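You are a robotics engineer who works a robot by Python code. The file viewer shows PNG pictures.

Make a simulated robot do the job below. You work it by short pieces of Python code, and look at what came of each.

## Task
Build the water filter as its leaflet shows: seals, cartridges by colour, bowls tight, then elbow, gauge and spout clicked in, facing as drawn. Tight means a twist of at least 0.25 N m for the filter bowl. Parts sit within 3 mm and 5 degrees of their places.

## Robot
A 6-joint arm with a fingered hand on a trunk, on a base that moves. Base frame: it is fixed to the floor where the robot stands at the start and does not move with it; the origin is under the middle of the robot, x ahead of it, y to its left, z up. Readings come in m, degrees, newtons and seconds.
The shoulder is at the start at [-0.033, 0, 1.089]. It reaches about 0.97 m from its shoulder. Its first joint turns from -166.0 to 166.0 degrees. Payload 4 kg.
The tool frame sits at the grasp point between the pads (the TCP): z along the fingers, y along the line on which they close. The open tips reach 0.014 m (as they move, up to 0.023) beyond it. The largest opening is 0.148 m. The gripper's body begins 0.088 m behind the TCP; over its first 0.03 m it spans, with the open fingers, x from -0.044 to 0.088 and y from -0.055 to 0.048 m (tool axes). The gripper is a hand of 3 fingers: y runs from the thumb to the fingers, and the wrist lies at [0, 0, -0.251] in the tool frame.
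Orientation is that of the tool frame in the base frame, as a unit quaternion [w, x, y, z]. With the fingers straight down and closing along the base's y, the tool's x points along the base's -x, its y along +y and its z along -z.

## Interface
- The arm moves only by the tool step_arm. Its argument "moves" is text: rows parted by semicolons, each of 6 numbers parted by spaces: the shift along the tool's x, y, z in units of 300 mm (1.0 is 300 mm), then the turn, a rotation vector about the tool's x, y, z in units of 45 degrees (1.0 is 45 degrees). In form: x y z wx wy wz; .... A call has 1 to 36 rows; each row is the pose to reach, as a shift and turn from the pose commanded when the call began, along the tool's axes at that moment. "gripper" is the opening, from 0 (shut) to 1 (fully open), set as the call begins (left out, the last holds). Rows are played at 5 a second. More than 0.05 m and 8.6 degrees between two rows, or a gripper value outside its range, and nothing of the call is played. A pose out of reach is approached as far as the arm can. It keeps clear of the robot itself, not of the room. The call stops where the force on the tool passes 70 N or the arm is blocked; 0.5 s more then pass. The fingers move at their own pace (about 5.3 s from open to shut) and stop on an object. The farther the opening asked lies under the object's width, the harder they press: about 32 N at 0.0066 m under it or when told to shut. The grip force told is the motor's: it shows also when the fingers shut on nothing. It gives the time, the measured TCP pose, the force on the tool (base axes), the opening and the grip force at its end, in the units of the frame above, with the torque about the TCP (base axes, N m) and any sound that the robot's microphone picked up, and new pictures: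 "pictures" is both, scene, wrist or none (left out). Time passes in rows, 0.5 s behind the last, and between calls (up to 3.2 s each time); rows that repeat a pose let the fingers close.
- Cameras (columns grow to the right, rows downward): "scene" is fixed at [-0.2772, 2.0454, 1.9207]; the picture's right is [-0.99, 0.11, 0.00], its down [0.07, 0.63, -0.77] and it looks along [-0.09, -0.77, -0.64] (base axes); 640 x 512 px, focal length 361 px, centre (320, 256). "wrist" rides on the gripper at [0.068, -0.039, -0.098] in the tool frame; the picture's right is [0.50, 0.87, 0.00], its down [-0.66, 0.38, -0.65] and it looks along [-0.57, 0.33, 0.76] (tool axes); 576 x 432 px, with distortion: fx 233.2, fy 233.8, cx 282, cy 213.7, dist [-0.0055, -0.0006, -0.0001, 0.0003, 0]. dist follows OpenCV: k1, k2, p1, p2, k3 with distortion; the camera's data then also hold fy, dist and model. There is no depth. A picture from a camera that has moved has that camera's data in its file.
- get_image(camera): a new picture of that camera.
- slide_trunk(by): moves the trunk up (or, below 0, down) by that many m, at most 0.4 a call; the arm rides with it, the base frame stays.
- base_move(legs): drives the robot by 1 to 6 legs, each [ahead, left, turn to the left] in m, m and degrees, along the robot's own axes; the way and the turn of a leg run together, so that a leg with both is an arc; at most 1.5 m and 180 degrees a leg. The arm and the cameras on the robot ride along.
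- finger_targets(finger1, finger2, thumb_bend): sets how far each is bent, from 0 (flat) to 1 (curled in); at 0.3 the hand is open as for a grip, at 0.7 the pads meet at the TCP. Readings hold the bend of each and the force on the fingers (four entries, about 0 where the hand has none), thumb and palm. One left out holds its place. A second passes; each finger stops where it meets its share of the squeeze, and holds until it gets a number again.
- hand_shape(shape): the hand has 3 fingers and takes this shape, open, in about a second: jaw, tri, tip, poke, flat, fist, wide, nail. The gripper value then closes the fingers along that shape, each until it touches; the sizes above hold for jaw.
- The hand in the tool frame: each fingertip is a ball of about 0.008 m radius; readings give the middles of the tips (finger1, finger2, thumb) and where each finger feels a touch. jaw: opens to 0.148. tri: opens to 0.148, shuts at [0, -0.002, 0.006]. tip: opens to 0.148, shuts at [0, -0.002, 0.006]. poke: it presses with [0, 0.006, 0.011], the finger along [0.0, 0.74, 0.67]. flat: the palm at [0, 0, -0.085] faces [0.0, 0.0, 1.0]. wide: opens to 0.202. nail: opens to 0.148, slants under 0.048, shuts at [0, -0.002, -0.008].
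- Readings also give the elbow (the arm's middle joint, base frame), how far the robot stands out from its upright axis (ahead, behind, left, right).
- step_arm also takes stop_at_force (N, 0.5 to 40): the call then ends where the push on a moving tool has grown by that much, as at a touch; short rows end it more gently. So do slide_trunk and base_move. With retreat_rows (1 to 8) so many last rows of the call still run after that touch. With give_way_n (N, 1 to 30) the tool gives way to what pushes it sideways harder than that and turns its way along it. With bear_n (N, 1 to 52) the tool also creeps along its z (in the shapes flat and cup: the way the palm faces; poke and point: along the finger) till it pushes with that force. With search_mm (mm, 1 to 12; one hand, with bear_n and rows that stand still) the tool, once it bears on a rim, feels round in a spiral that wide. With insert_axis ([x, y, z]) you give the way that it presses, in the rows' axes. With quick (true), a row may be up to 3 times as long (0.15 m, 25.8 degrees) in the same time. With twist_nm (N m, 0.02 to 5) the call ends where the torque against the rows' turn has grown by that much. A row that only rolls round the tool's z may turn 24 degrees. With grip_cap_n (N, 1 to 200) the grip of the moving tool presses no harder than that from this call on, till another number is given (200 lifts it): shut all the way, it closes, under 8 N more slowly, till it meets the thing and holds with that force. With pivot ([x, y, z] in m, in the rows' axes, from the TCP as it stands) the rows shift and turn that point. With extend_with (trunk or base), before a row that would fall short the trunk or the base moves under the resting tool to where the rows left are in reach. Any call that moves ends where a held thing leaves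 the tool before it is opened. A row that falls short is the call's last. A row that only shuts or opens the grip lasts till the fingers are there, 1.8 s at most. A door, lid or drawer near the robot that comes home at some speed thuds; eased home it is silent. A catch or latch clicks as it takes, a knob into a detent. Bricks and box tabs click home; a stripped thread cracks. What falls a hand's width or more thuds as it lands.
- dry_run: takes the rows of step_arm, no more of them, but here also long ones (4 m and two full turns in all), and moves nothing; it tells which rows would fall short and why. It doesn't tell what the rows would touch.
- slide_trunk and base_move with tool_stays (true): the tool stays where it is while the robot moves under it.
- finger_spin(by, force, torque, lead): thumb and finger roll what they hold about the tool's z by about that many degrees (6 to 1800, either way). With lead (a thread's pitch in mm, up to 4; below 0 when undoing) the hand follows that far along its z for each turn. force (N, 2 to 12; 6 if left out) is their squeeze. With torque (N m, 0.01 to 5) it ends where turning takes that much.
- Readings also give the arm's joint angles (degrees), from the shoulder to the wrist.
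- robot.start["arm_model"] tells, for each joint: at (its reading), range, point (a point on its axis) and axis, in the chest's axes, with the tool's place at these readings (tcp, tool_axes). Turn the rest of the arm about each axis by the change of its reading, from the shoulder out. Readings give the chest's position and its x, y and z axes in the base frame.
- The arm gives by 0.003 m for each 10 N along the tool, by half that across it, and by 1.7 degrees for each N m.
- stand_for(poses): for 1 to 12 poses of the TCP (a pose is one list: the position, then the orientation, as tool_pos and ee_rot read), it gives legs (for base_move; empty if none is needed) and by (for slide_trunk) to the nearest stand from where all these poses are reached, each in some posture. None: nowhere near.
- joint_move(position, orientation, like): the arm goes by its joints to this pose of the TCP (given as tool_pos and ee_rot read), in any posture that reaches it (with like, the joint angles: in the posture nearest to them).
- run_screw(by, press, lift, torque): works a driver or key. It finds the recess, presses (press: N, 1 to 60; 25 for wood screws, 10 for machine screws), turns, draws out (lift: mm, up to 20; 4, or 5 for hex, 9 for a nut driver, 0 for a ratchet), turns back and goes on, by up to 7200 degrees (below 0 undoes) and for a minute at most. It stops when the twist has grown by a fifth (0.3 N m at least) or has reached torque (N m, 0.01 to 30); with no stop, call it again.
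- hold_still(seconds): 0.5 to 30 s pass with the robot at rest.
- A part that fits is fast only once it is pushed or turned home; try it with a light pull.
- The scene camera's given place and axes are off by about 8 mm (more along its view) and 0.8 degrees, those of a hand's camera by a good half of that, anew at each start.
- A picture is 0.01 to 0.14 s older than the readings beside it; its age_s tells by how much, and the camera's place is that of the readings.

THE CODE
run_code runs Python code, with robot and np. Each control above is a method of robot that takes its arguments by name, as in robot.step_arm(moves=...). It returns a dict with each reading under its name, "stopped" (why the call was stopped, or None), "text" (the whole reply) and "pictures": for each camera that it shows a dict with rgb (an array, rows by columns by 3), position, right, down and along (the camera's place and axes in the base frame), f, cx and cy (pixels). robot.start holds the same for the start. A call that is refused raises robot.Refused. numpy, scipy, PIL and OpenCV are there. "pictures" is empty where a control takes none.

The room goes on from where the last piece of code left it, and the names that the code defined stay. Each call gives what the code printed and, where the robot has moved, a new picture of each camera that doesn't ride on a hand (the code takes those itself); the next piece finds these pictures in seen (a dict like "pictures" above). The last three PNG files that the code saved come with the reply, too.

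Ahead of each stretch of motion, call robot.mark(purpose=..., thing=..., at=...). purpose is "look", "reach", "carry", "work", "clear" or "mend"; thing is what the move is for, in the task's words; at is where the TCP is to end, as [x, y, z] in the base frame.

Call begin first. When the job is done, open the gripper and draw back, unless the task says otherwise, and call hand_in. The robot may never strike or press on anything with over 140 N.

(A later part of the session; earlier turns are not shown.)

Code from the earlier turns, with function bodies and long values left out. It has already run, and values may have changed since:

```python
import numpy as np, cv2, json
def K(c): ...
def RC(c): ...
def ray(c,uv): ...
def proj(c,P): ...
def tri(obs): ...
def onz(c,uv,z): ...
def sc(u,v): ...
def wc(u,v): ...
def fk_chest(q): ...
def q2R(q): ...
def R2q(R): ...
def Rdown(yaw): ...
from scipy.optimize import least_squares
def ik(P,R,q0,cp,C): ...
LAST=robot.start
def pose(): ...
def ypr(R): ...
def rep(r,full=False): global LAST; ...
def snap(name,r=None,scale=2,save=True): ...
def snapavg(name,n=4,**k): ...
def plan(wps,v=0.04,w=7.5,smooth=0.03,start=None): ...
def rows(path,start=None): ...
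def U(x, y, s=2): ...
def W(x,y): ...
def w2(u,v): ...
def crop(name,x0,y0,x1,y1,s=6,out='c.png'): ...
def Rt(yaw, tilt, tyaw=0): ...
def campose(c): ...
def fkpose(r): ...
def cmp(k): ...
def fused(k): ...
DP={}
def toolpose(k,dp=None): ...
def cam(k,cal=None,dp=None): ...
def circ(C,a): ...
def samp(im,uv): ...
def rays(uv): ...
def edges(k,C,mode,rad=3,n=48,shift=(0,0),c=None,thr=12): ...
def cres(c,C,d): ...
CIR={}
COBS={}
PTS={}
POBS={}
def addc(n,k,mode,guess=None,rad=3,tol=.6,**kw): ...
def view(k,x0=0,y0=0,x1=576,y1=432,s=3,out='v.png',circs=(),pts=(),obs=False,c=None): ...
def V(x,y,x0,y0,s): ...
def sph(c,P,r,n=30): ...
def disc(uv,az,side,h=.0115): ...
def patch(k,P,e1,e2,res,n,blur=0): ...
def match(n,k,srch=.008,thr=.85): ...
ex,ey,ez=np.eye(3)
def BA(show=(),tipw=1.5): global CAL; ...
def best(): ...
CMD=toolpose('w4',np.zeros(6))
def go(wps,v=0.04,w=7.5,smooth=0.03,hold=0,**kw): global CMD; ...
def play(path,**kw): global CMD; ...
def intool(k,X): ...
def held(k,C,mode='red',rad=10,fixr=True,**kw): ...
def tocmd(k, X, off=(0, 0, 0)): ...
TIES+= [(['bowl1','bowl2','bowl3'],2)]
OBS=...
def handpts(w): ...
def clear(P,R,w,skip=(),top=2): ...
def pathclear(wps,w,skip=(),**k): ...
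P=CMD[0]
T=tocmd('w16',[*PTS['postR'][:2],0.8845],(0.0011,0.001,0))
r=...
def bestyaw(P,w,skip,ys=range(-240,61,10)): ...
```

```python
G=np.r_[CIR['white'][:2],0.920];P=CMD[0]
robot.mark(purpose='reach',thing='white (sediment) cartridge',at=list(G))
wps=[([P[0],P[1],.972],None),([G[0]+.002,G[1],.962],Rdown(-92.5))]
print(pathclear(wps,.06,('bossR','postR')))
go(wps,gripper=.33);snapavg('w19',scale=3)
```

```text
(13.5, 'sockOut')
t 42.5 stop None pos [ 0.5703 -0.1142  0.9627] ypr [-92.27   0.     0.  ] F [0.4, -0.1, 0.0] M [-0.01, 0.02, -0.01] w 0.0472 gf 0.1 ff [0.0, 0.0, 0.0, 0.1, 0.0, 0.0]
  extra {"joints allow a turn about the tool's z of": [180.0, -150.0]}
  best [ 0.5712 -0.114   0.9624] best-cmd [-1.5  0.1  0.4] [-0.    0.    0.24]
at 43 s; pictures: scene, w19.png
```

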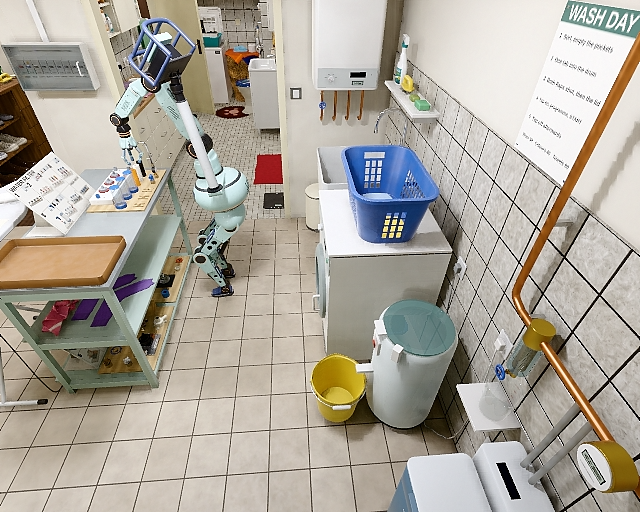

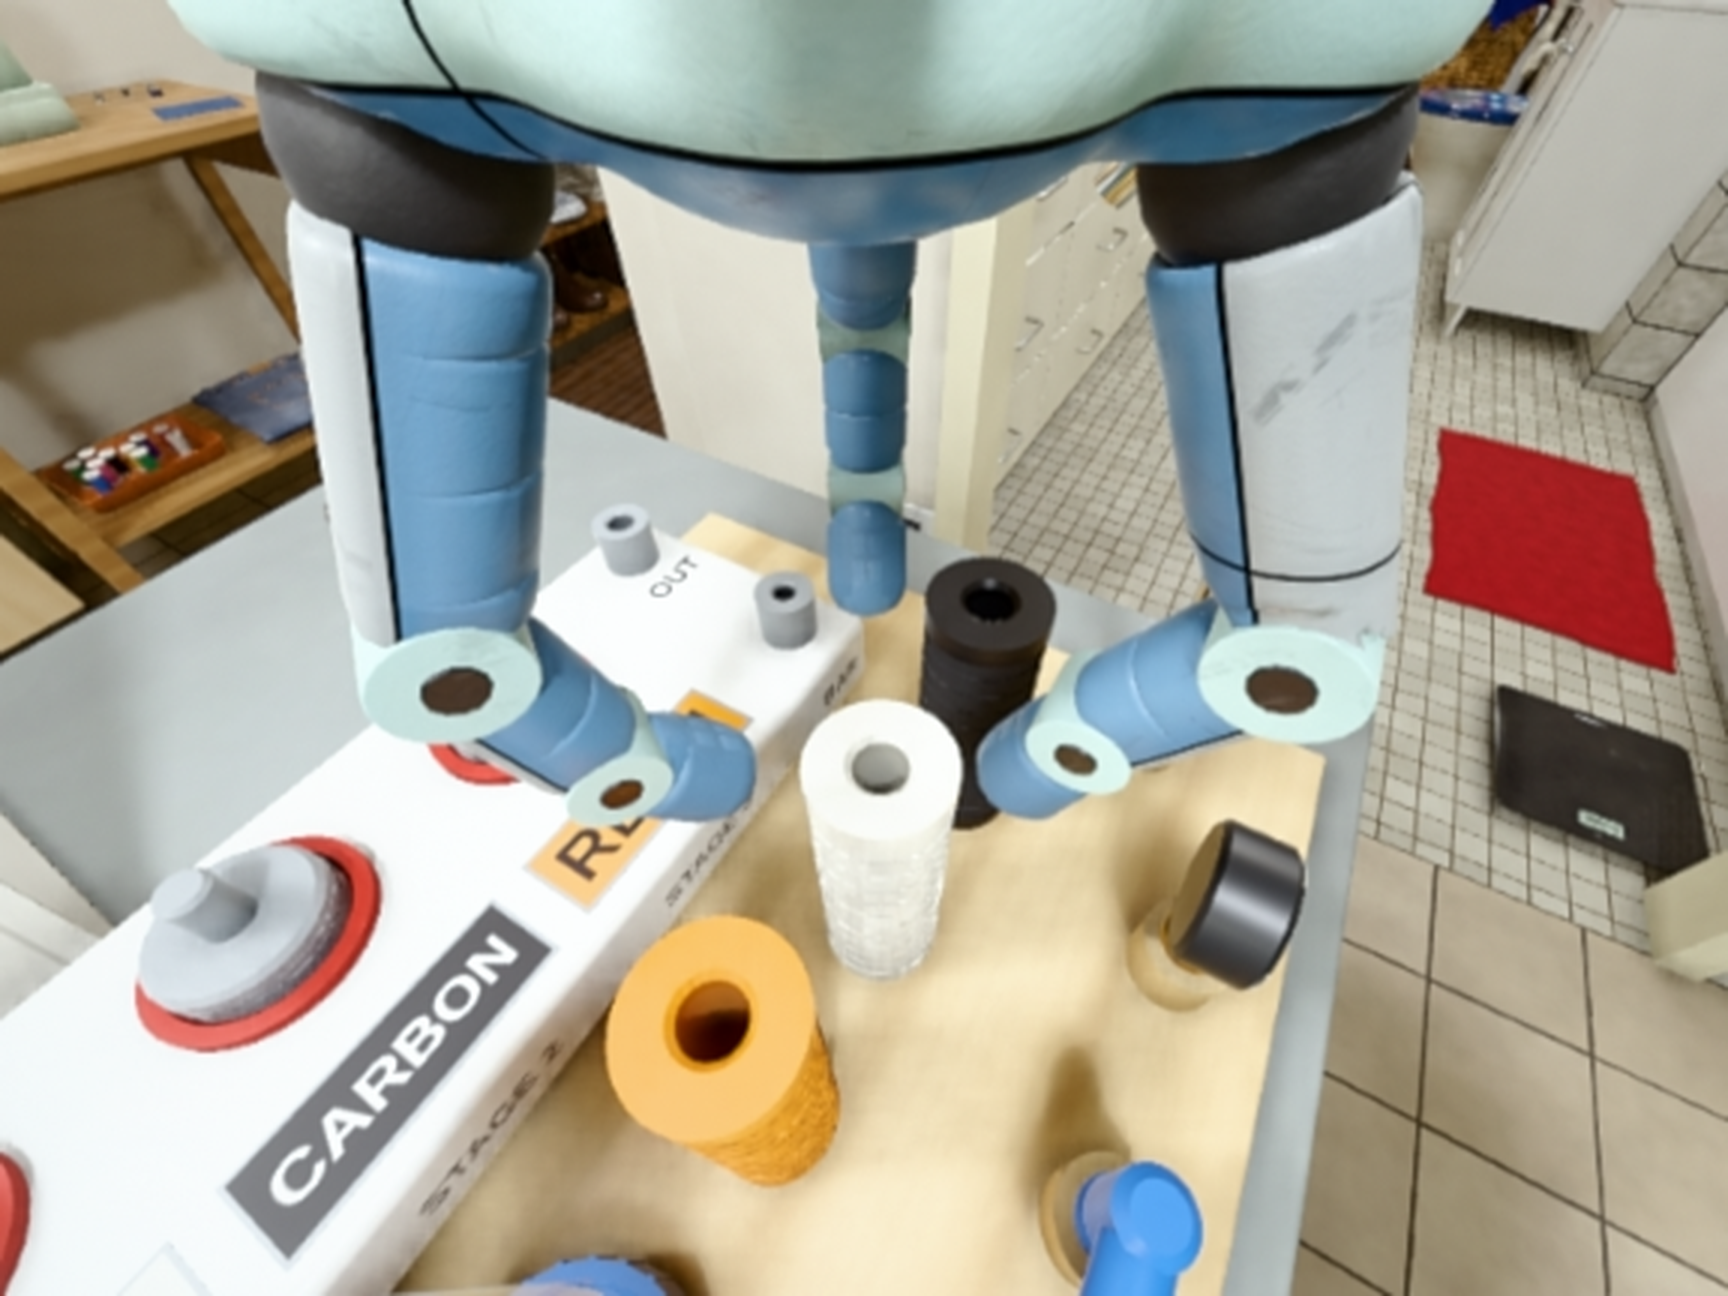

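```python
print([match(n,'w19',.005) for n in('H3','H4','H5','H9')])
addc('sockOut','w19','dark',U(621,523,3),rad=2);addc('sockBar','w19','dark',U(784,593,3),rad=2)
POBS['postM','w19']=np.array(U(181,891,3))
for n in('white','orange','black'):
    CIR[n+'T']=np.r_[CIR[n][:3],.018]
    for k in('w2','w19'): addc(n+'T',k,'any',rad=3,thr=8)
addc('white','w19','dark',U(880,767,3),rad=2);addc('orange','w19','dark',U(712,1020,3),rad=2);addc('black','w19','dark',U(991,601,3),rad=2,thr=5);addc('black','w2','dark',rad=2,thr=5)
TIES.append((['whiteT','orangeT','blackT'],2))
BA(('w19','white','orange','black','whiteT','orangeT','blackT','sockBar','sockOut','postL','postM','postR'))
print(intool('w19',CIR['whiteT']))
print('tip',tri([(cam('w1'),V(718,712,140,50,5)),(cam('w0'),w2(955,490)),(cam('w2'),U(1062,722)),(cam('w19'),U(1106,198,3))]))
view('w19',180,160,460,432,5,'v.png',obs=True)
```

```text
[0, 0.96, 0.98, 0.92]
sockOut w19 48 [ 0.7246 -0.1891  0.8862  0.0048] rms 0.11 med 97.4
sockBar w19 48 [ 0.6452 -0.1855  0.8862  0.0036] rms 0.10 med 113.5
whiteT w2 46 [ 0.571  -0.1144  0.9278  0.0182] rms 0.19 med 71.6
whiteT w19 39 [ 0.5693 -0.1154  0.9278  0.0183] rms 0.17 med 83.8
orangeT w2 45 [ 0.5735 -0.0544  0.9278  0.0182] rms 0.15 med 46.6
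orangeT w19 46 [ 0.572  -0.0551  0.9278  0.0181] rms 0.13 med 36.9
blackT w2 37 [ 0.5682 -0.1741  0.928   0.0178] rms 0.11 med 105.6
blackT w19 45 [ 0.5666 -0.175   0.928   0.0179] rms 0.17 med 81.9
white w19 48 [ 0.569  -0.1144  0.9278  0.0066] rms 0.11 med 72.7
orange w19 48 [ 0.5716 -0.055   0.9278  0.0067] rms 0.10 med 72.0
black w19 42 [ 0.5666 -0.1756  0.928   0.0081] rms 0.16 med 30.3
black w2 37 [ 0.568  -0.1732  0.928   0.0071] rms 0.17 med 35.7
cost 181.3 CAL [ 3.1019 -4.2976 -3.596 ] [ 0.2625 -0.1124  0.2755] sd [0.3765 0.4184 0.6392] [0.0545 0.0639 0.0681]
w19 [ 1.5  0.2 -0.5] [ 0.01 -0.11  0.03]
black [ 0.5677 -0.1736  0.9284  0.0075] [0.4 0.4 0.7 0.1]
blackT [ 0.5679 -0.1743  0.9279  0.0178] [0.4 0.5 0.8 0.1]
orange [ 0.5729 -0.0546  0.9282  0.0066] [0.4 0.4 0.7 0. ]
orangeT [ 0.5733 -0.0547  0.9279  0.0181] [0.4 0.4 0.8 0.1]
sockBar [ 0.647  -0.1853  0.8858  0.0037] [0.4 0.4 0.7 0.1]
sockOut [ 0.7267 -0.1889  0.8858  0.0048] [0.4 0.4 0.7 0.1]
white [ 0.5703 -0.1139  0.9281  0.0065] [0.4 0.4 0.7 0.1]
whiteT [ 0.5706 -0.1147  0.9279  0.0182] [0.4 0.4 0.8 0.1]
postL [0.717  0.0671 0.8986] [0.5 0.4 0.7] [1.6, 0.5, 0.7, 0.2, 0.1, 0.2]
postM [ 0.713  -0.0209  0.8986] [0.4 0.4 0.7] [1.0, 0.4, 0.2, 0.6, 0.2, 0.3, 0.3, 0.4]
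postR [ 0.7088 -0.1088  0.8986] [0.4 0.5 0.7] [0.9, 0.7, 0.7, 0.7, 0.2]
[-0.0013 -0.002   0.034 ]
tip (array([ 0.5721, -0.2296,  1.0097]), [0.65, 0.35, 1.11, 1.94])
at 43 s; pictures: v.png
```

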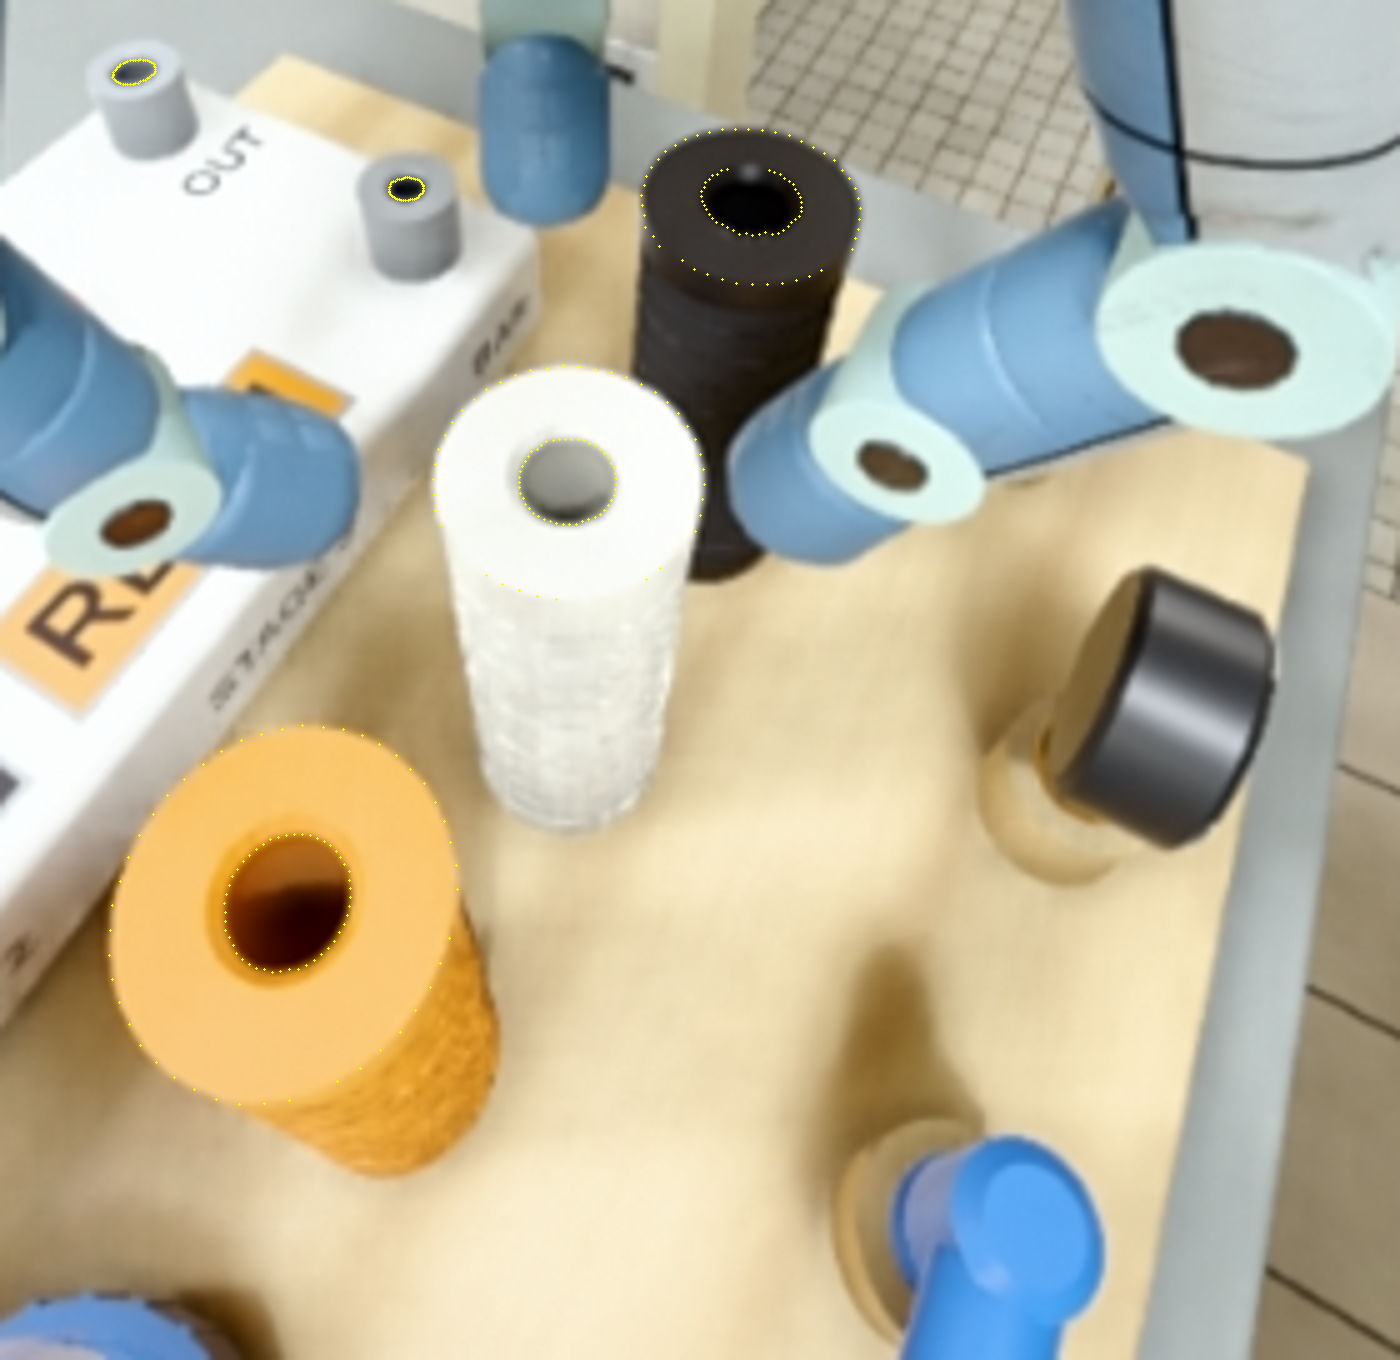

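```python
for q in [('black','w2'),('black','w19')]: del COBS[q]
T=tocmd('w19',[.5705,-.1144,.921],(0,-.0005,0))
go([(T,None)],v=.015);snapavg('w20',n=2)
H=held('w20',[0,0,-.007,.0181],'any',rad=4)
if max(LAST['finger forces'])<.5:
    d=CMD[1]@np.r_[H[:2]-[0,.0007],0];print(d)
    r=play([(CMD[0]+np.clip(d,-.002,.002),CMD[1])]*3,gripper=0.15,grip_cap_n=15);snapavg('w21')
```

```text
t 43.7 stop None pos [ 0.5699 -0.1144  0.9205] ypr [-92.11  -0.09  -0.24] F [-0.7, 0.0, 0.3] M [-0.02, 0.0, 0.03] w 0.0469 gf 0.0 ff [0.0, 0.0, 0.0, 0.1, 0.1, 0.1]
  extra {"joints allow a turn about the tool's z of": [190.0, -150.0]}
  best [ 0.57   -0.1147  0.9213] best-cmd [-1.   0.4  0.2] [-0.04  0.22  0.33]
held [ 0.0001  0.0002 -0.0072  0.0181] 44 0.1
[-0.0005  0.0002  0.    ]
t 44.9 stop None pos [ 0.57   -0.1144  0.9206] ypr [-92.11  -0.09  -0.24] F [0.2, 0.0, -0.3] M [-0.01, 0.0, 0.02] w 0.0326 gf 15.6 ff [13.4, 13.5, 0.0, 0.0, 12.5, 0.1]
  extra {'mean force': [-0.06, -0.09, -0.4], 'touch': [[0.0149, 0.0108, 0.0045], [-0.0161, 0.0089, 0.005], [0.0012, -0.017, 0.0053]], "joints allow a turn about the tool's z of": [190.0, -150.0]}
  best [ 0.5698 -0.1146  0.921 ] best-cmd [-0.7  0.3 -0.1] [-0.04  0.23  0.33]
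at 45 s; pictures: scene, w20.png, w21.png
```

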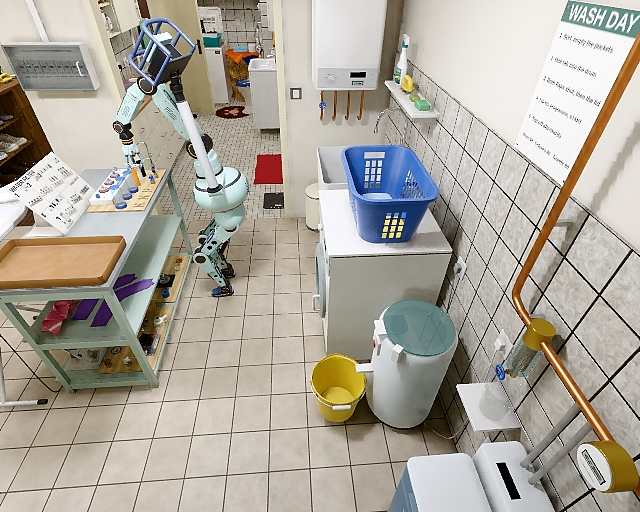

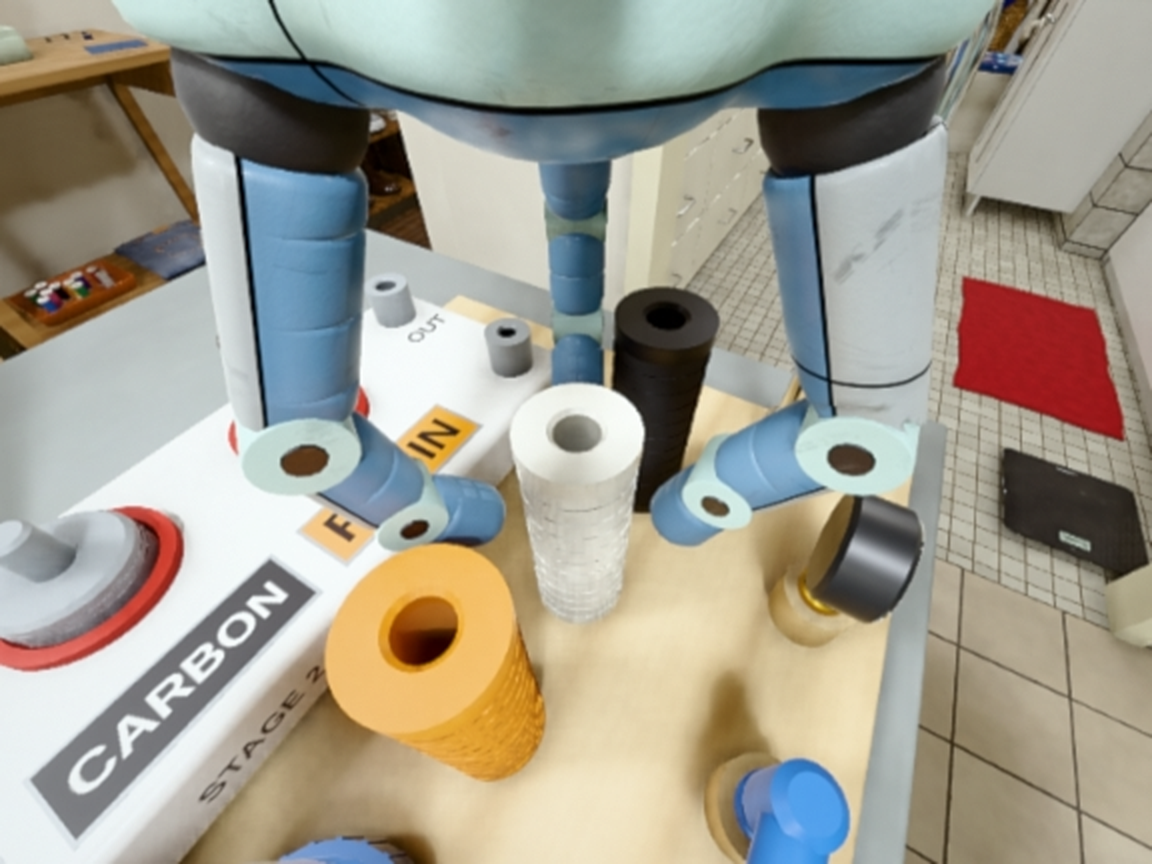

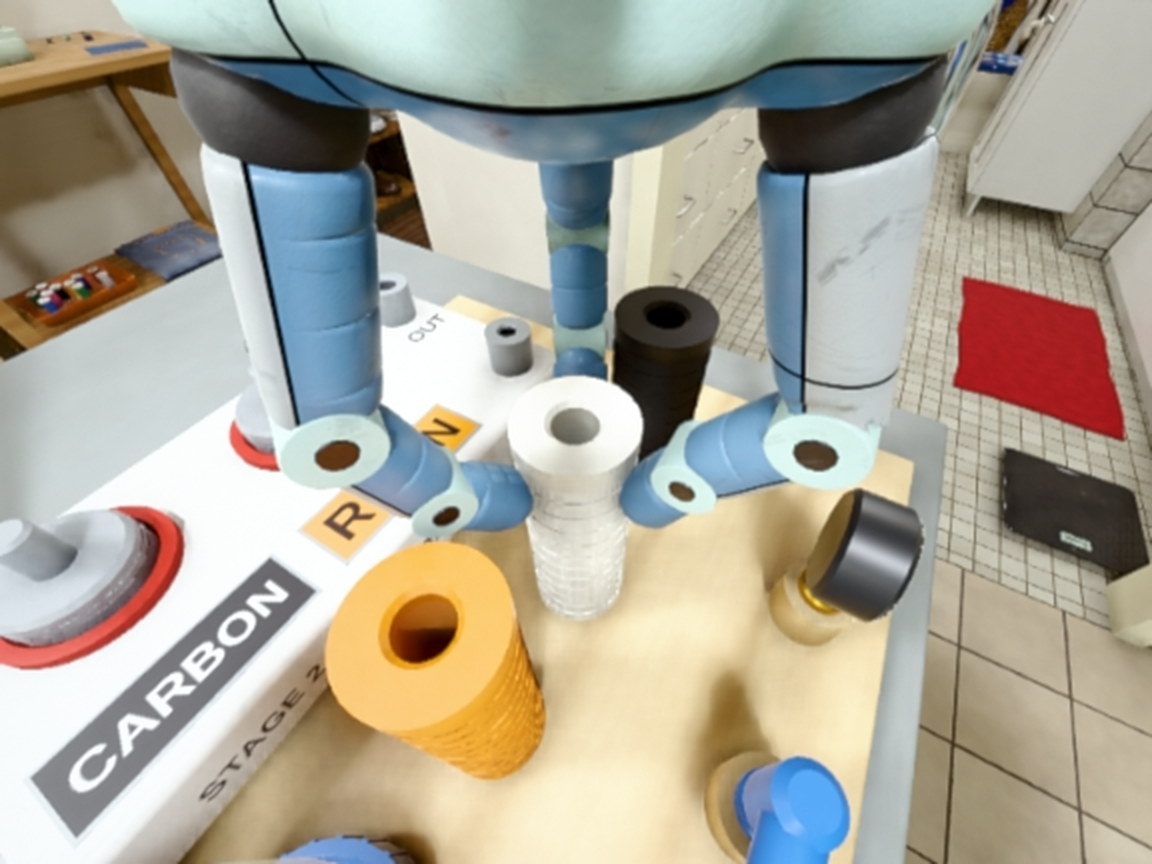

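```python
del OBS['white']
T=PTS['postL']+[-.0015,0,0];P=CMD[0]
robot.mark(purpose='carry',thing='white (sediment) cartridge',at=[T[0],T[1],0.97])
go([([P[0],P[1],1.03],None),([P[0]+.07,P[1]+.045,1.03],None),([T[0],T[1],1.02],None),([T[0],T[1],0.994],None)],v=.035,smooth=.025);snapavg('w22',scale=3)
H=held('w22',[0,0,-.009,.0181],'any',rad=4)
```

```text
t 47.7 stop None pos [0.7167 0.0686 0.9919] ypr [-92.11  -0.09  -0.24] F [0.2, -0.4, -0.9] M [-0.01, 0.03, 0.0] w 0.0319 gf 14.7 ff [13.9, 13.8, 0.0, 0.0, 12.5, 0.0]
  extra {'touch': [[0.0153, 0.0091, 0.0052], [-0.0157, 0.0088, 0.0054], [0.0016, -0.0172, 0.0053]], "joints allow a turn about the tool's z of": [160.0, -180.0]}
  best [0.7171 0.0681 0.9918] best-cmd [ 1.6  1.  -2.2] [-0.06  0.24  0.29]
held [-0.0004  0.0015 -0.009   0.0181] 36 0.1
at 48 s; pictures: scene, w22.png
```

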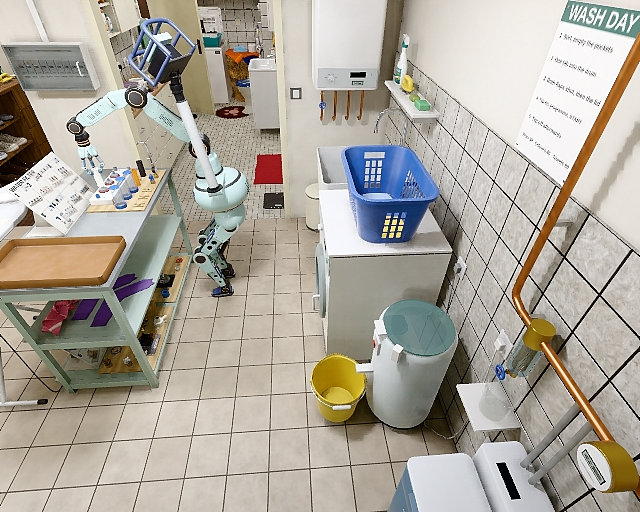

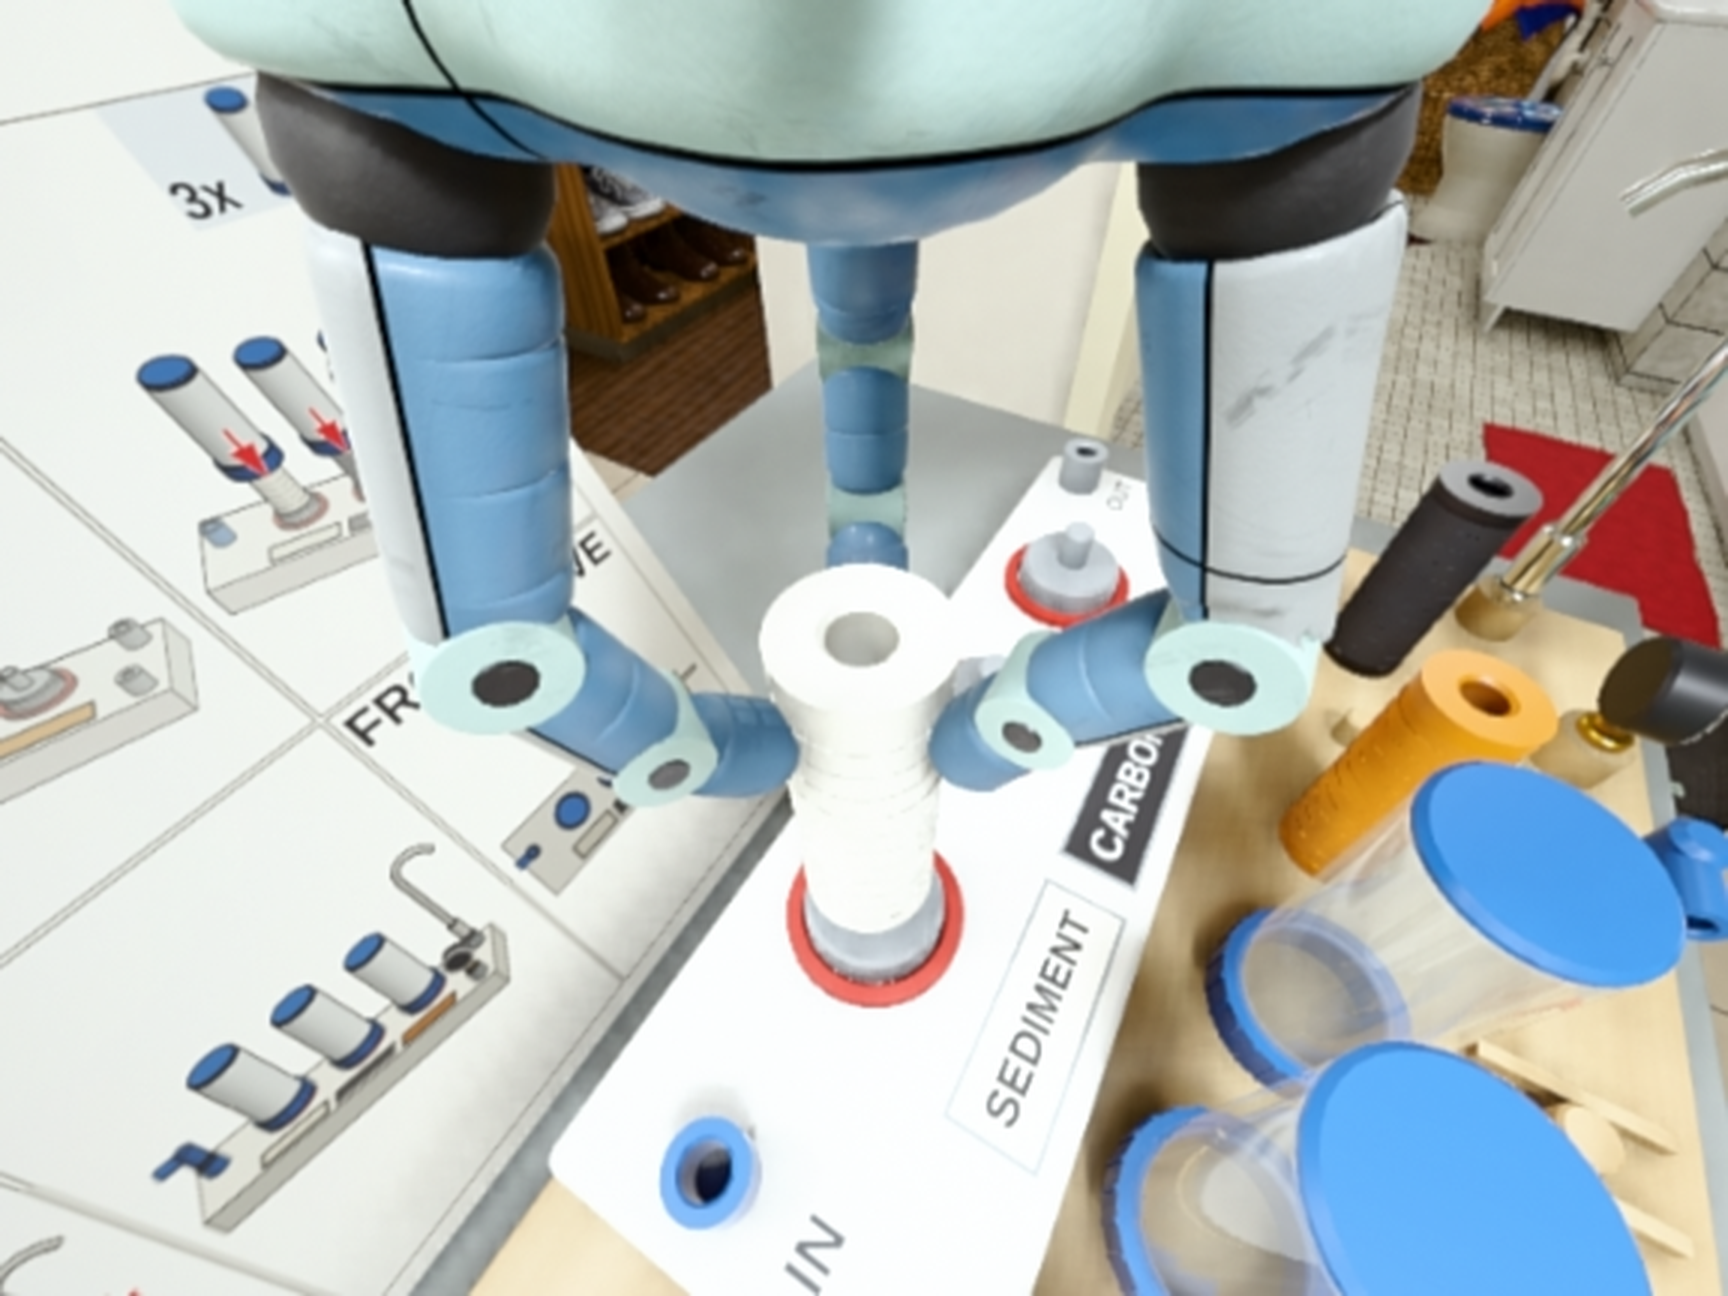

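```python
HEADP=['H%d'%i for i in range(11)]+['G%d'%i for i in range(5)]
def register(k,socks=(),thr=.92,names=None):
    sc_={n:match(n,k,.005,thr) for n in (names or HEADP)};print({n:v for n,v in sc_.items() if v>thr})
    for n in socks: addc(n,k,'dark',rad=3)
    d0=np.zeros(6);pk=[n for n,kk in POBS if kk==k];ck=[n for n,kk in COBS if kk==k]
    def f(d):
        c=cam(k,None,d);r=[d/np.r_[[.0008]*3,[.0012]*3]]
        r+=[(proj(c,PTS[n])[0]-POBS[n,k])/.4 for n in pk]
        r+=[cres(c,CIR[n],rays(COBS[n,k]))/(.25*np.sqrt(len(COBS[n,k])/6)) for n in ck]
        return np.concatenate(r)
    o=least_squares(f,d0,x_scale=1e-3,loss='soft_l1');DP[k]=o.x;print(k,'dp',(o.x[:3]*1e3).round(1),np.degrees(o.x[3:]).round(2),'res',(o.fun[6:6+2*len(pk)]*.4).round(1))
def arc(k,C,a0=-105,a1=45,rad=3,c=None,thr=4,mode='any'):
    c=c or cam(None);C=np.array(C,float)
    for it in range(3):
        e=edges(k,C,mode,rad if it==0 else 1.5,n=96,c=c,thr=thr)
        X=np.array([onz(c,u,C[2]) for u in e[:,:2]]);a=(np.degrees(np.arctan2(X[:,1]-C[1],X[:,0]-C[0]))-a0)%360
        d=rays(e[a<a1-a0,:2]);o=least_squares(lambda x:cres(c,[*x,C[2],C[3]],d),C[:2],loss='cauchy',f_scale=.3,x_scale=1e-3);C[:2]=o.x
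    print('arc',C,len(d),np.median(np.abs(o.fun)).round(2));return C
register('w22',('sockIn','sockOut'))
A0=arc('w20',[0,0,.0898,.0175]);A=arc('w22',[0,0,.088,.0175])
print('post',intool('w22',PTS['postL']),'tilt',ypr(toolpose('w20')[1]), 'vertical in tool w20',toolpose('w20')[1].T@[0,0,-.097])
view('w22',240,170,340,350,8,'v.png',circs=[A,H],c=cam(None))
```

```text
{'H0': 0.93, 'H1': 0.94, 'H2': 0.94, 'H3': 0.98, 'H4': 0.98, 'G0': 0.94, 'G1': 0.96, 'G2': 0.96, 'G3': 0.96}
sockIn w22 36 [0.7207 0.1475 0.8859 0.0068] rms 0.23 med 48.9
sockOut w22 48 [ 0.7268 -0.1877  0.8858  0.0045] rms 0.17 med 102.9
w22 dp [-0.2  0.4 -1.1] [-0.36  0.   -0.01] res [ 0.2 -0.1  0.  -0.1  0.1  0.1 -0.2  0.8 -0.2  0.6  0.2 -0.   0.1 -0.1  0.5 -0.2  0.2 -0.4]
arc [0.0003 0.0012 0.0898 0.0175] 34 0.36
arc [0.0013 0.0004 0.088  0.0175] 38 0.1
post [-0.001   0.0006  0.0917] tilt [-92.2159   0.0035  -0.2675] vertical in tool w20 [-0.      0.0005  0.097 ]
at 48 s; pictures: v.png
```

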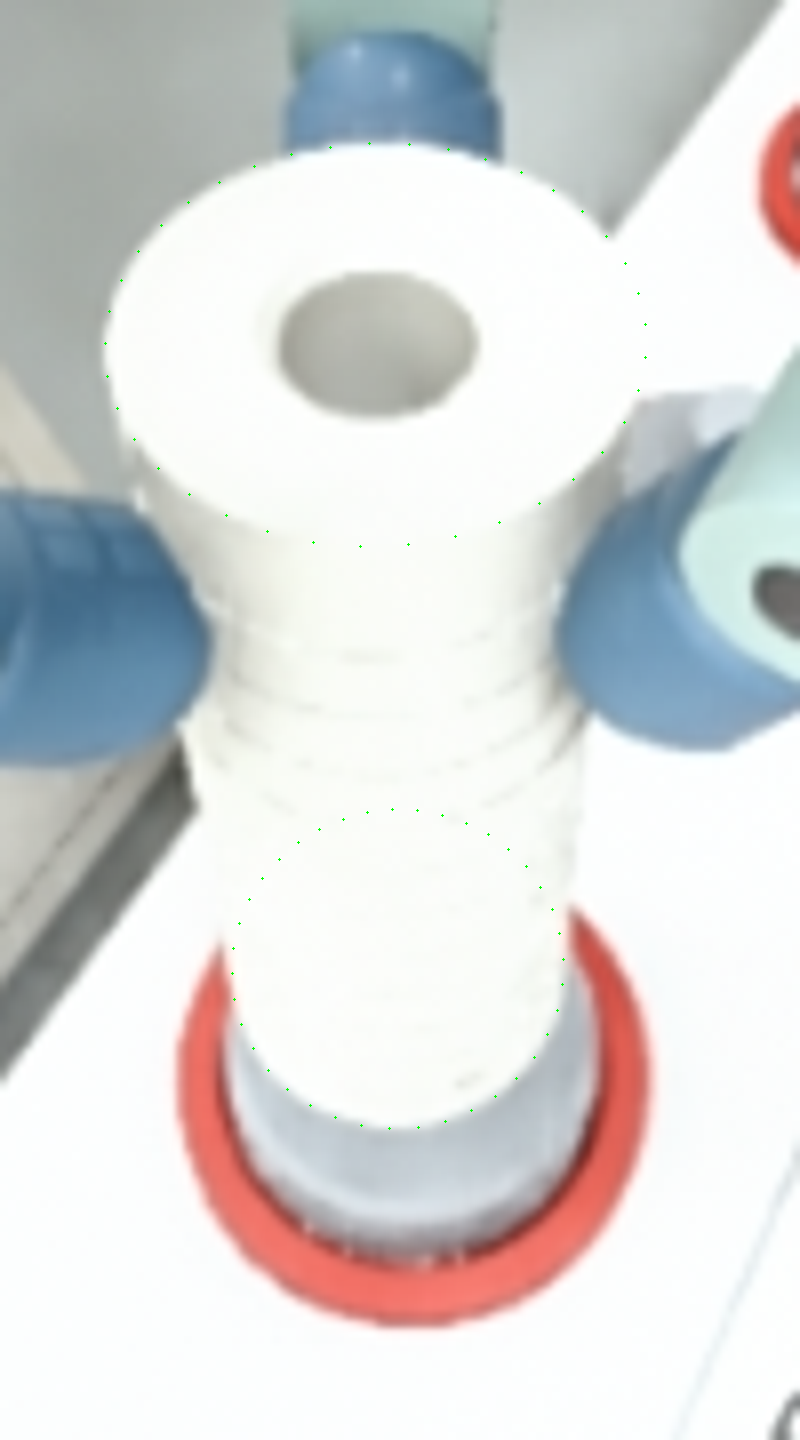

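```python
T=tocmd('w22',PTS['postL'],(.0007,.0007,.088));print(T-CMD[0]);z0=best()[0][2]
r=go([(T+[0,0,.001],None),(T-[0,0,.023],None)],v=.004,smooth=0,stop_at_force=7);snapavg('w23');print('sank',z0-best()[0][2])
```

```text
[-0.0002 -0.0017 -0.0037]
t 49.9 stop stopped in row 8: the force on the tool changed by as much as was asked; the commanded pose now lies on the row's line, as far along as the tool got pos [0.7155 0.0655 0.9729] ypr [-92.11  -0.    -0.16] F [-0.3, -0.3, 2.1] M [0.0, -0.02, -0.05] w 0.032 gf 14.6 ff [15.0, 14.4, 0.0, 0.0, 12.8, 0.1]
  extra {'touch': [[0.0152, 0.0098, 0.005], [-0.016, 0.0085, 0.0047], [0.0014, -0.0179, 0.0046]], "joints allow a turn about the tool's z of": [160.0, -180.0], 'stopped in row 8': "the force on the tool changed by as much as was asked; the commanded pose now lies on the row's line, as far along as the tool got"}
  best [0.7151 0.0659 0.9733] best-cmd [0. 0. 0.] [0. 0. 0.]
sank 0.018499075292292666
at 50 s; pictures: scene, w23.png
```

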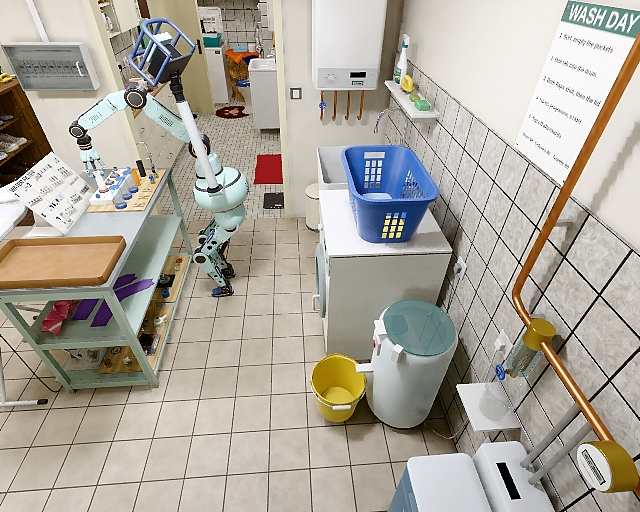

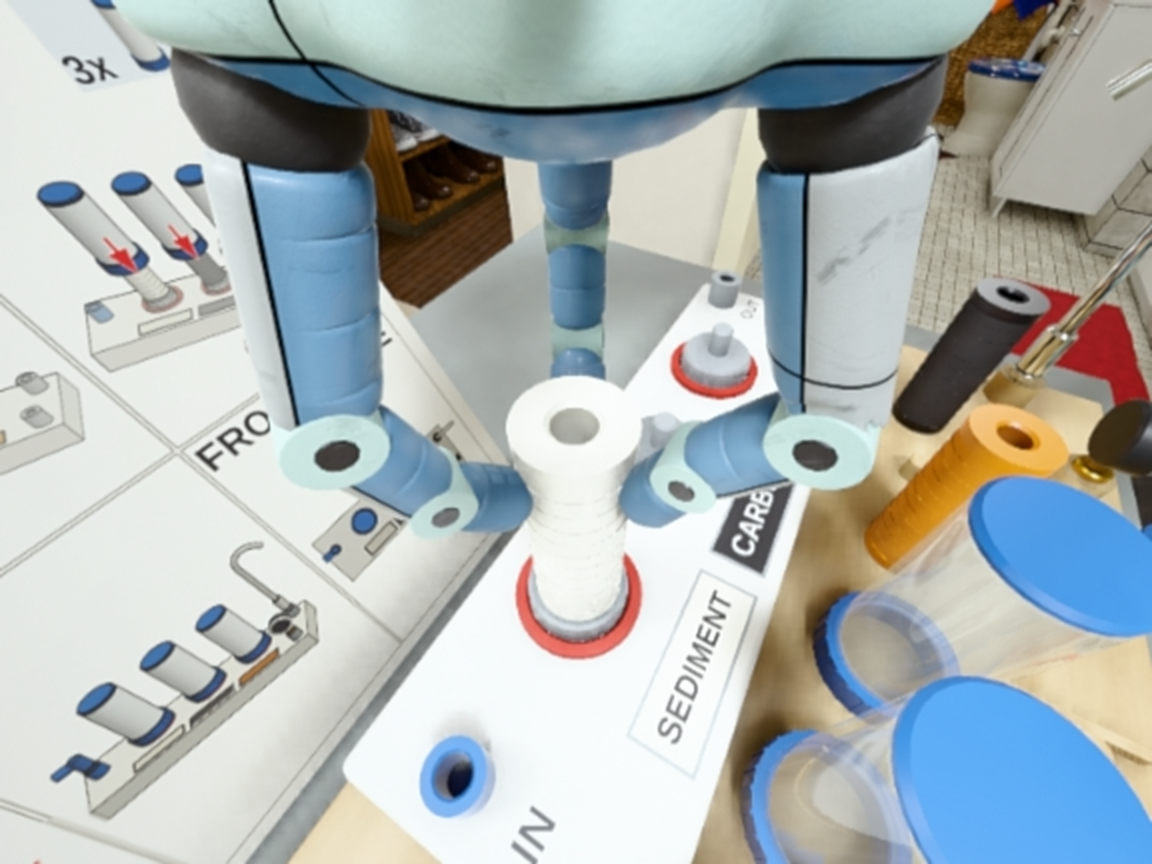

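```python
register('w23',('sockOut',));register('w10')
H=held('w23',[0,0,-.009,.0181],'any',rad=4);P,R=toolpose('w23');print('top',P+R@H[:3])
for k in('w9','w10'):
    c=cam(k);d=c['position'][:2]-PTS['postL'][:2];d/=np.linalg.norm(d)
    for nm,uv,r_ in[('postbase',V(710,568,200,160,8),.0061),('post far top',V(700,260 if k=='w9' else 263,200,160,8),-.0053),('boss near chamfer',V(705,772,200,160,8),.0211)]:
        Q=PTS['postL'][:2]+d*r_;e=ray(c,uv);t=((Q-c['position'][:2])@d)/(e[:2]@d);print(k,nm,c['position']+t*e)
x,y,_=PTS['postL']
view('w23',240,170,340,350,8,'v.png',circs=[[x,y,.8826,.018],[x,y,.8667,.028]])
```

```text
{'H0': 0.94, 'H1': 0.94, 'H2': 0.93, 'H3': 0.98, 'G0': 0.94, 'G1': 0.95, 'G2': 0.99, 'G3': 0.99}
sockOut w23 48 [ 0.7276 -0.1907  0.8858  0.0047] rms 0.17 med 98.7
w23 dp [-0.2  1.4 -0.1] [ 0.01 -0.   -0.12] res [ 0.1 -0.   0.  -0.1  0.1 -0.  -0.1  0.6  0.   0.1  0.1 -0.   0.  -0.1  0.1 -0.1]
{'G0': 0.94, 'G1': 0.95, 'G2': 0.99, 'G3': 0.99}
w10 dp [-0.4  0.2 -0.9] [ 0. -0. -0.] res [-0.   0.1 -0.  -0.3 -0.1 -0.1  0.1  0.1]
held [-0.      0.0012 -0.0095  0.0181] 37 0.11
top [0.7162 0.0675 0.9826]
w9 postbase [0.7137 0.0722 0.8814]
w9 post far top [0.7195 0.0624 0.9   ]
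w9 boss near chamfer [0.7066 0.0854 0.8791]
w10 postbase [0.7142 0.0725 0.8819]
w10 post far top [0.72   0.0627 0.9006]
w10 boss near chamfer [0.7071 0.0857 0.8793]
at 50 s; pictures: v.png
```

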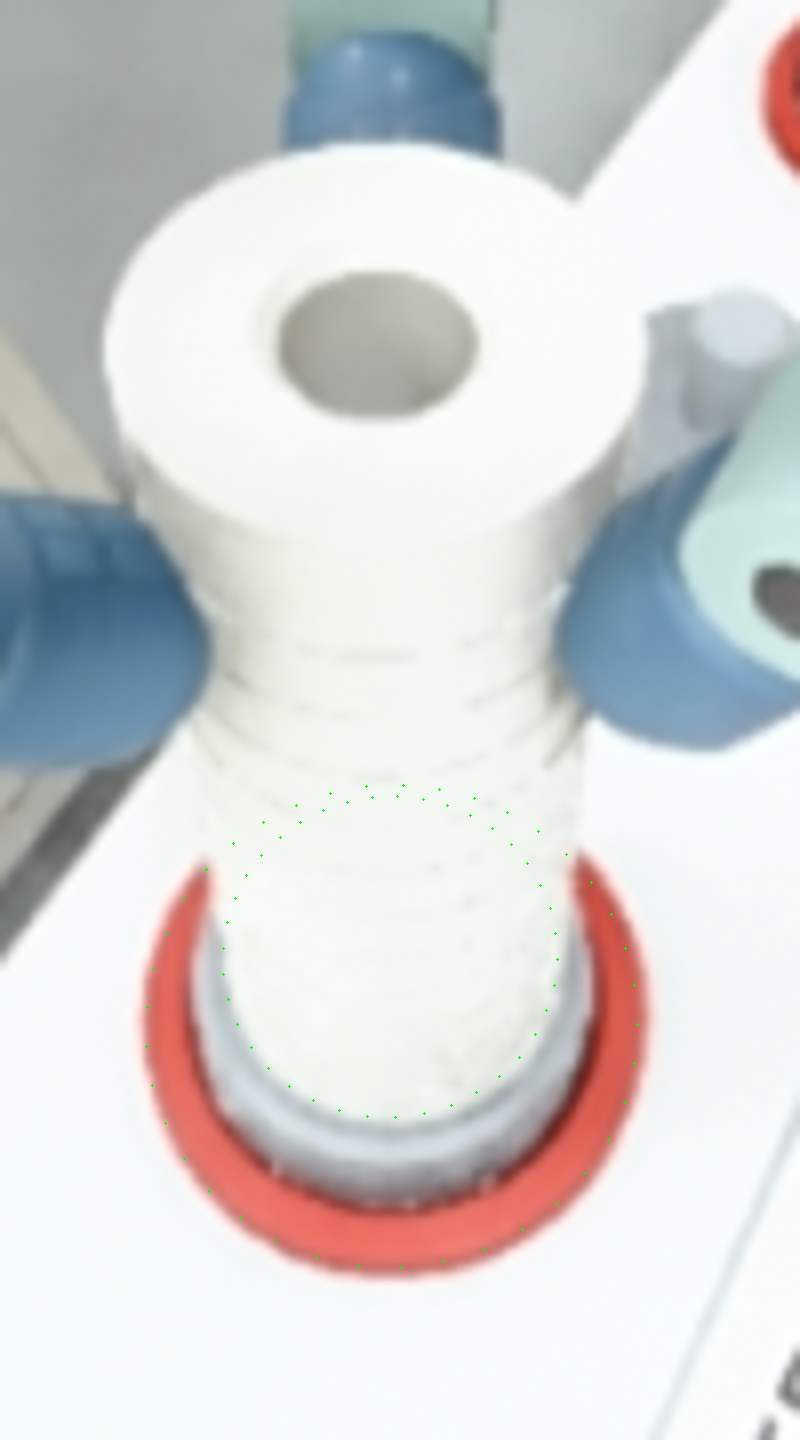

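```python
robot.mark(purpose='work',thing='white (sediment) cartridge',at=list(CMD[0]))
r=play([(CMD[0]-[0,0,.002],CMD[1]),(CMD[0]-[0,0,.004],CMD[1])]);print(r['text']);snapavg('w24',save=False)
register('w24',('sockOut',));H=held('w24',[0,0,-.009,.0181],'any',rad=4);P,R=toolpose('w24');print('top',P+R@H[:3])
```

```text
t 50.5 stop None pos [0.7159 0.0668 0.9721] ypr [-92.11  -0.    -0.16] F [-1.6, 0.0, 9.4] M [-0.04, 0.02, 0.02] w 0.0325 gf 15.1 ff [15.2, 14.6, 0.1, 0.0, 14.0, 0.0]
  extra {'touch': [[0.0147, 0.0098, 0.0057], [-0.0153, 0.0086, 0.005], [0.001, -0.0169, 0.0058]], "joints allow a turn about the tool's z of": [160.0, -180.0]}
  best [0.7155 0.0664 0.9726] best-cmd [0.5 0.5 3.3] [ 0.01 -0.06 -0.  ]
t: 50.5
tool_pos: [0.7159, 0.0668, 0.9721]
ee_rot: [-0.001, 0.72, 0.694, -0.001]
wrist_force: [-1.6, 0.0, 9.4]
moment: [-0.04, 0.02, 0.02]
grip_width: 0.0325
gripper_force: 15.1
shape: jaw
bend: [0.62, 0.62, 0.61]
finger forces: [15.2, 14.6, 0.1, 0.0, 14.0, 0.0]
fingertips: [[0.0203, 0.0123, 0.0056], [-0.0206, 0.0112, 0.0056], [0.0001, -0.0225, 0.0046]]
touch: [[0.0147, 0.0098, 0.0057], [-0.0153, 0.0086, 0.005], [0.001, -0.0169, 0.0058]]
joint angles: [-6.9, 27.8, 0.0, 83.2, -1.3, 59.9, 9.8]
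elbow: [0.3993, 0.0249, 1.3637]
joints allow a turn about the tool's z of: [160.0, -180.0]
trunk travel left (down, up): [-0.241, 0.076]
robot x, y, heading: [0.1805, 0.0001, -0.0]
stands out: [0.585, 0.297, 0.357, 0.26]
chest position: [0.1167, -0.0001, 1.0935]
chest axes: [[0.9872, 0.0015, -0.1595], [-0.0015, 1.0, 0.0], [0.1595, 0.0002, 0.9872]]
{'H0': 0.93, 'H1': 0.94, 'H2': 0.94, 'H3': 0.98, 'G1': 0.96, 'G2': 0.99, 'G3': 0.99}
sockOut w24 48 [ 0.7276 -0.1896  0.8858  0.0046] rms 0.16 med 97.2
w24 dp [-0.3  1.   0.2] [-0.    0.   -0.11] res [ 0.1  0.   0.  -0.1  0.1 -0.1 -0.1  0.6  0.1 -0.1  0.1 -0.2  0.1  0. ]
held [ 0.0001  0.0012 -0.01    0.0181] 37 0.1
top [0.7162 0.0676 0.9827]
at 51 s; pictures: scene
```

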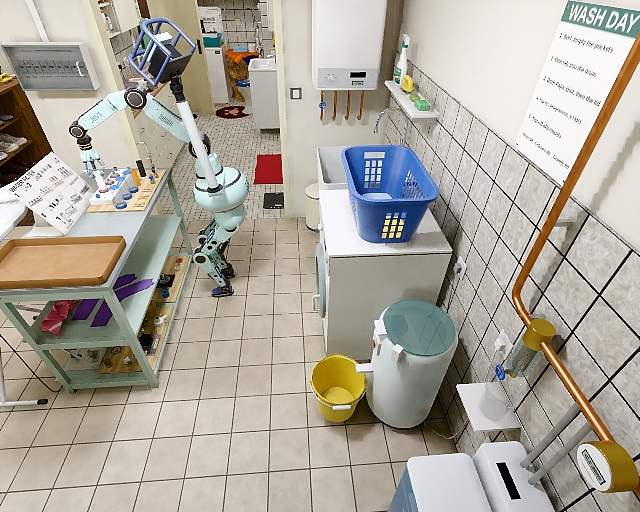

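```python
x,y=CIR['orangeT'][:2]
view('w12',430,220,576,380,8,'v.png',circs=[[x,y,.828,.018],[*CIR['whiteT'][:2],.828,.018],[*CIR['blackT'][:2],.828,.018]])
tip=tri([(cam('w1'),V(718,712,140,50,5)),(cam('w0'),w2(955,490)),(cam('w2'),U(1062,722)),(cam('w19'),U(1106,198,3)),(cam('w22'),U(1627,205,3))]);print(tip)
col=tri([(cam('w1'),V(620,1125,140,50,5)),(cam('w0'),w2(845,860)),(cam('w22'),U(1563,537,3))]);print(col)
a=col[0].copy();d=tip[0]-a;d[2]=0;d/=np.linalg.norm(d);nn=np.cross(d,ez);print('az',np.degrees(np.arctan2(d[1],d[0])))
def onpl(k,uv,P,n):
    c=cam(k);e=ray(c,uv);return c['position']+e*((P-c['position'])@n)/(e@n)
SP=[onpl('w1',V(*uv,140,50,5),a,nn) for uv in[(575,880),(576,830),(592,780),(620,735),(655,703),(690,695),(718,712)]];print(np.array(SP))
print([onpl('w22',U(*uv,3),a,nn) for uv in[(1627,205),(1680,178),(1725,165)]])
print(np.array([onpl('w0',w2(*uv),a,nn) for uv in[(868,600),(878,550),(900,500),(925,465),(948,462),(955,490)]]))
```

```text
(array([ 0.5715, -0.2295,  1.0102]), [0.83, 0.35, 2.27, 2.1, 2.06])
(array([ 0.5102, -0.2278,  0.8841]), [0.83, 0.73, 0.4])
az -1.614169850973718
[[ 0.512  -0.2278  1.0059]
 [ 0.5154 -0.2279  1.0203]
 [ 0.5231 -0.2282  1.0295]
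 [ 0.5343 -0.2285  1.034 ]
 [ 0.5478 -0.2289  1.033 ]
 [ 0.5616 -0.2292  1.0247]
 [ 0.5731 -0.2296  1.0097]]
[array([ 0.5704, -0.2295,  1.0111]), array([ 0.5616, -0.2292,  1.0207]), array([ 0.5528, -0.229 ,  1.0257])]
[[ 0.5086 -0.2277  1.0025]
 [ 0.5125 -0.2279  1.0183]
 [ 0.5255 -0.2282  1.0288]
 [ 0.5426 -0.2287  1.0325]
 [ 0.5625 -0.2293  1.0246]
 [ 0.5731 -0.2296  1.0097]]
at 51 s; pictures: v.png
```

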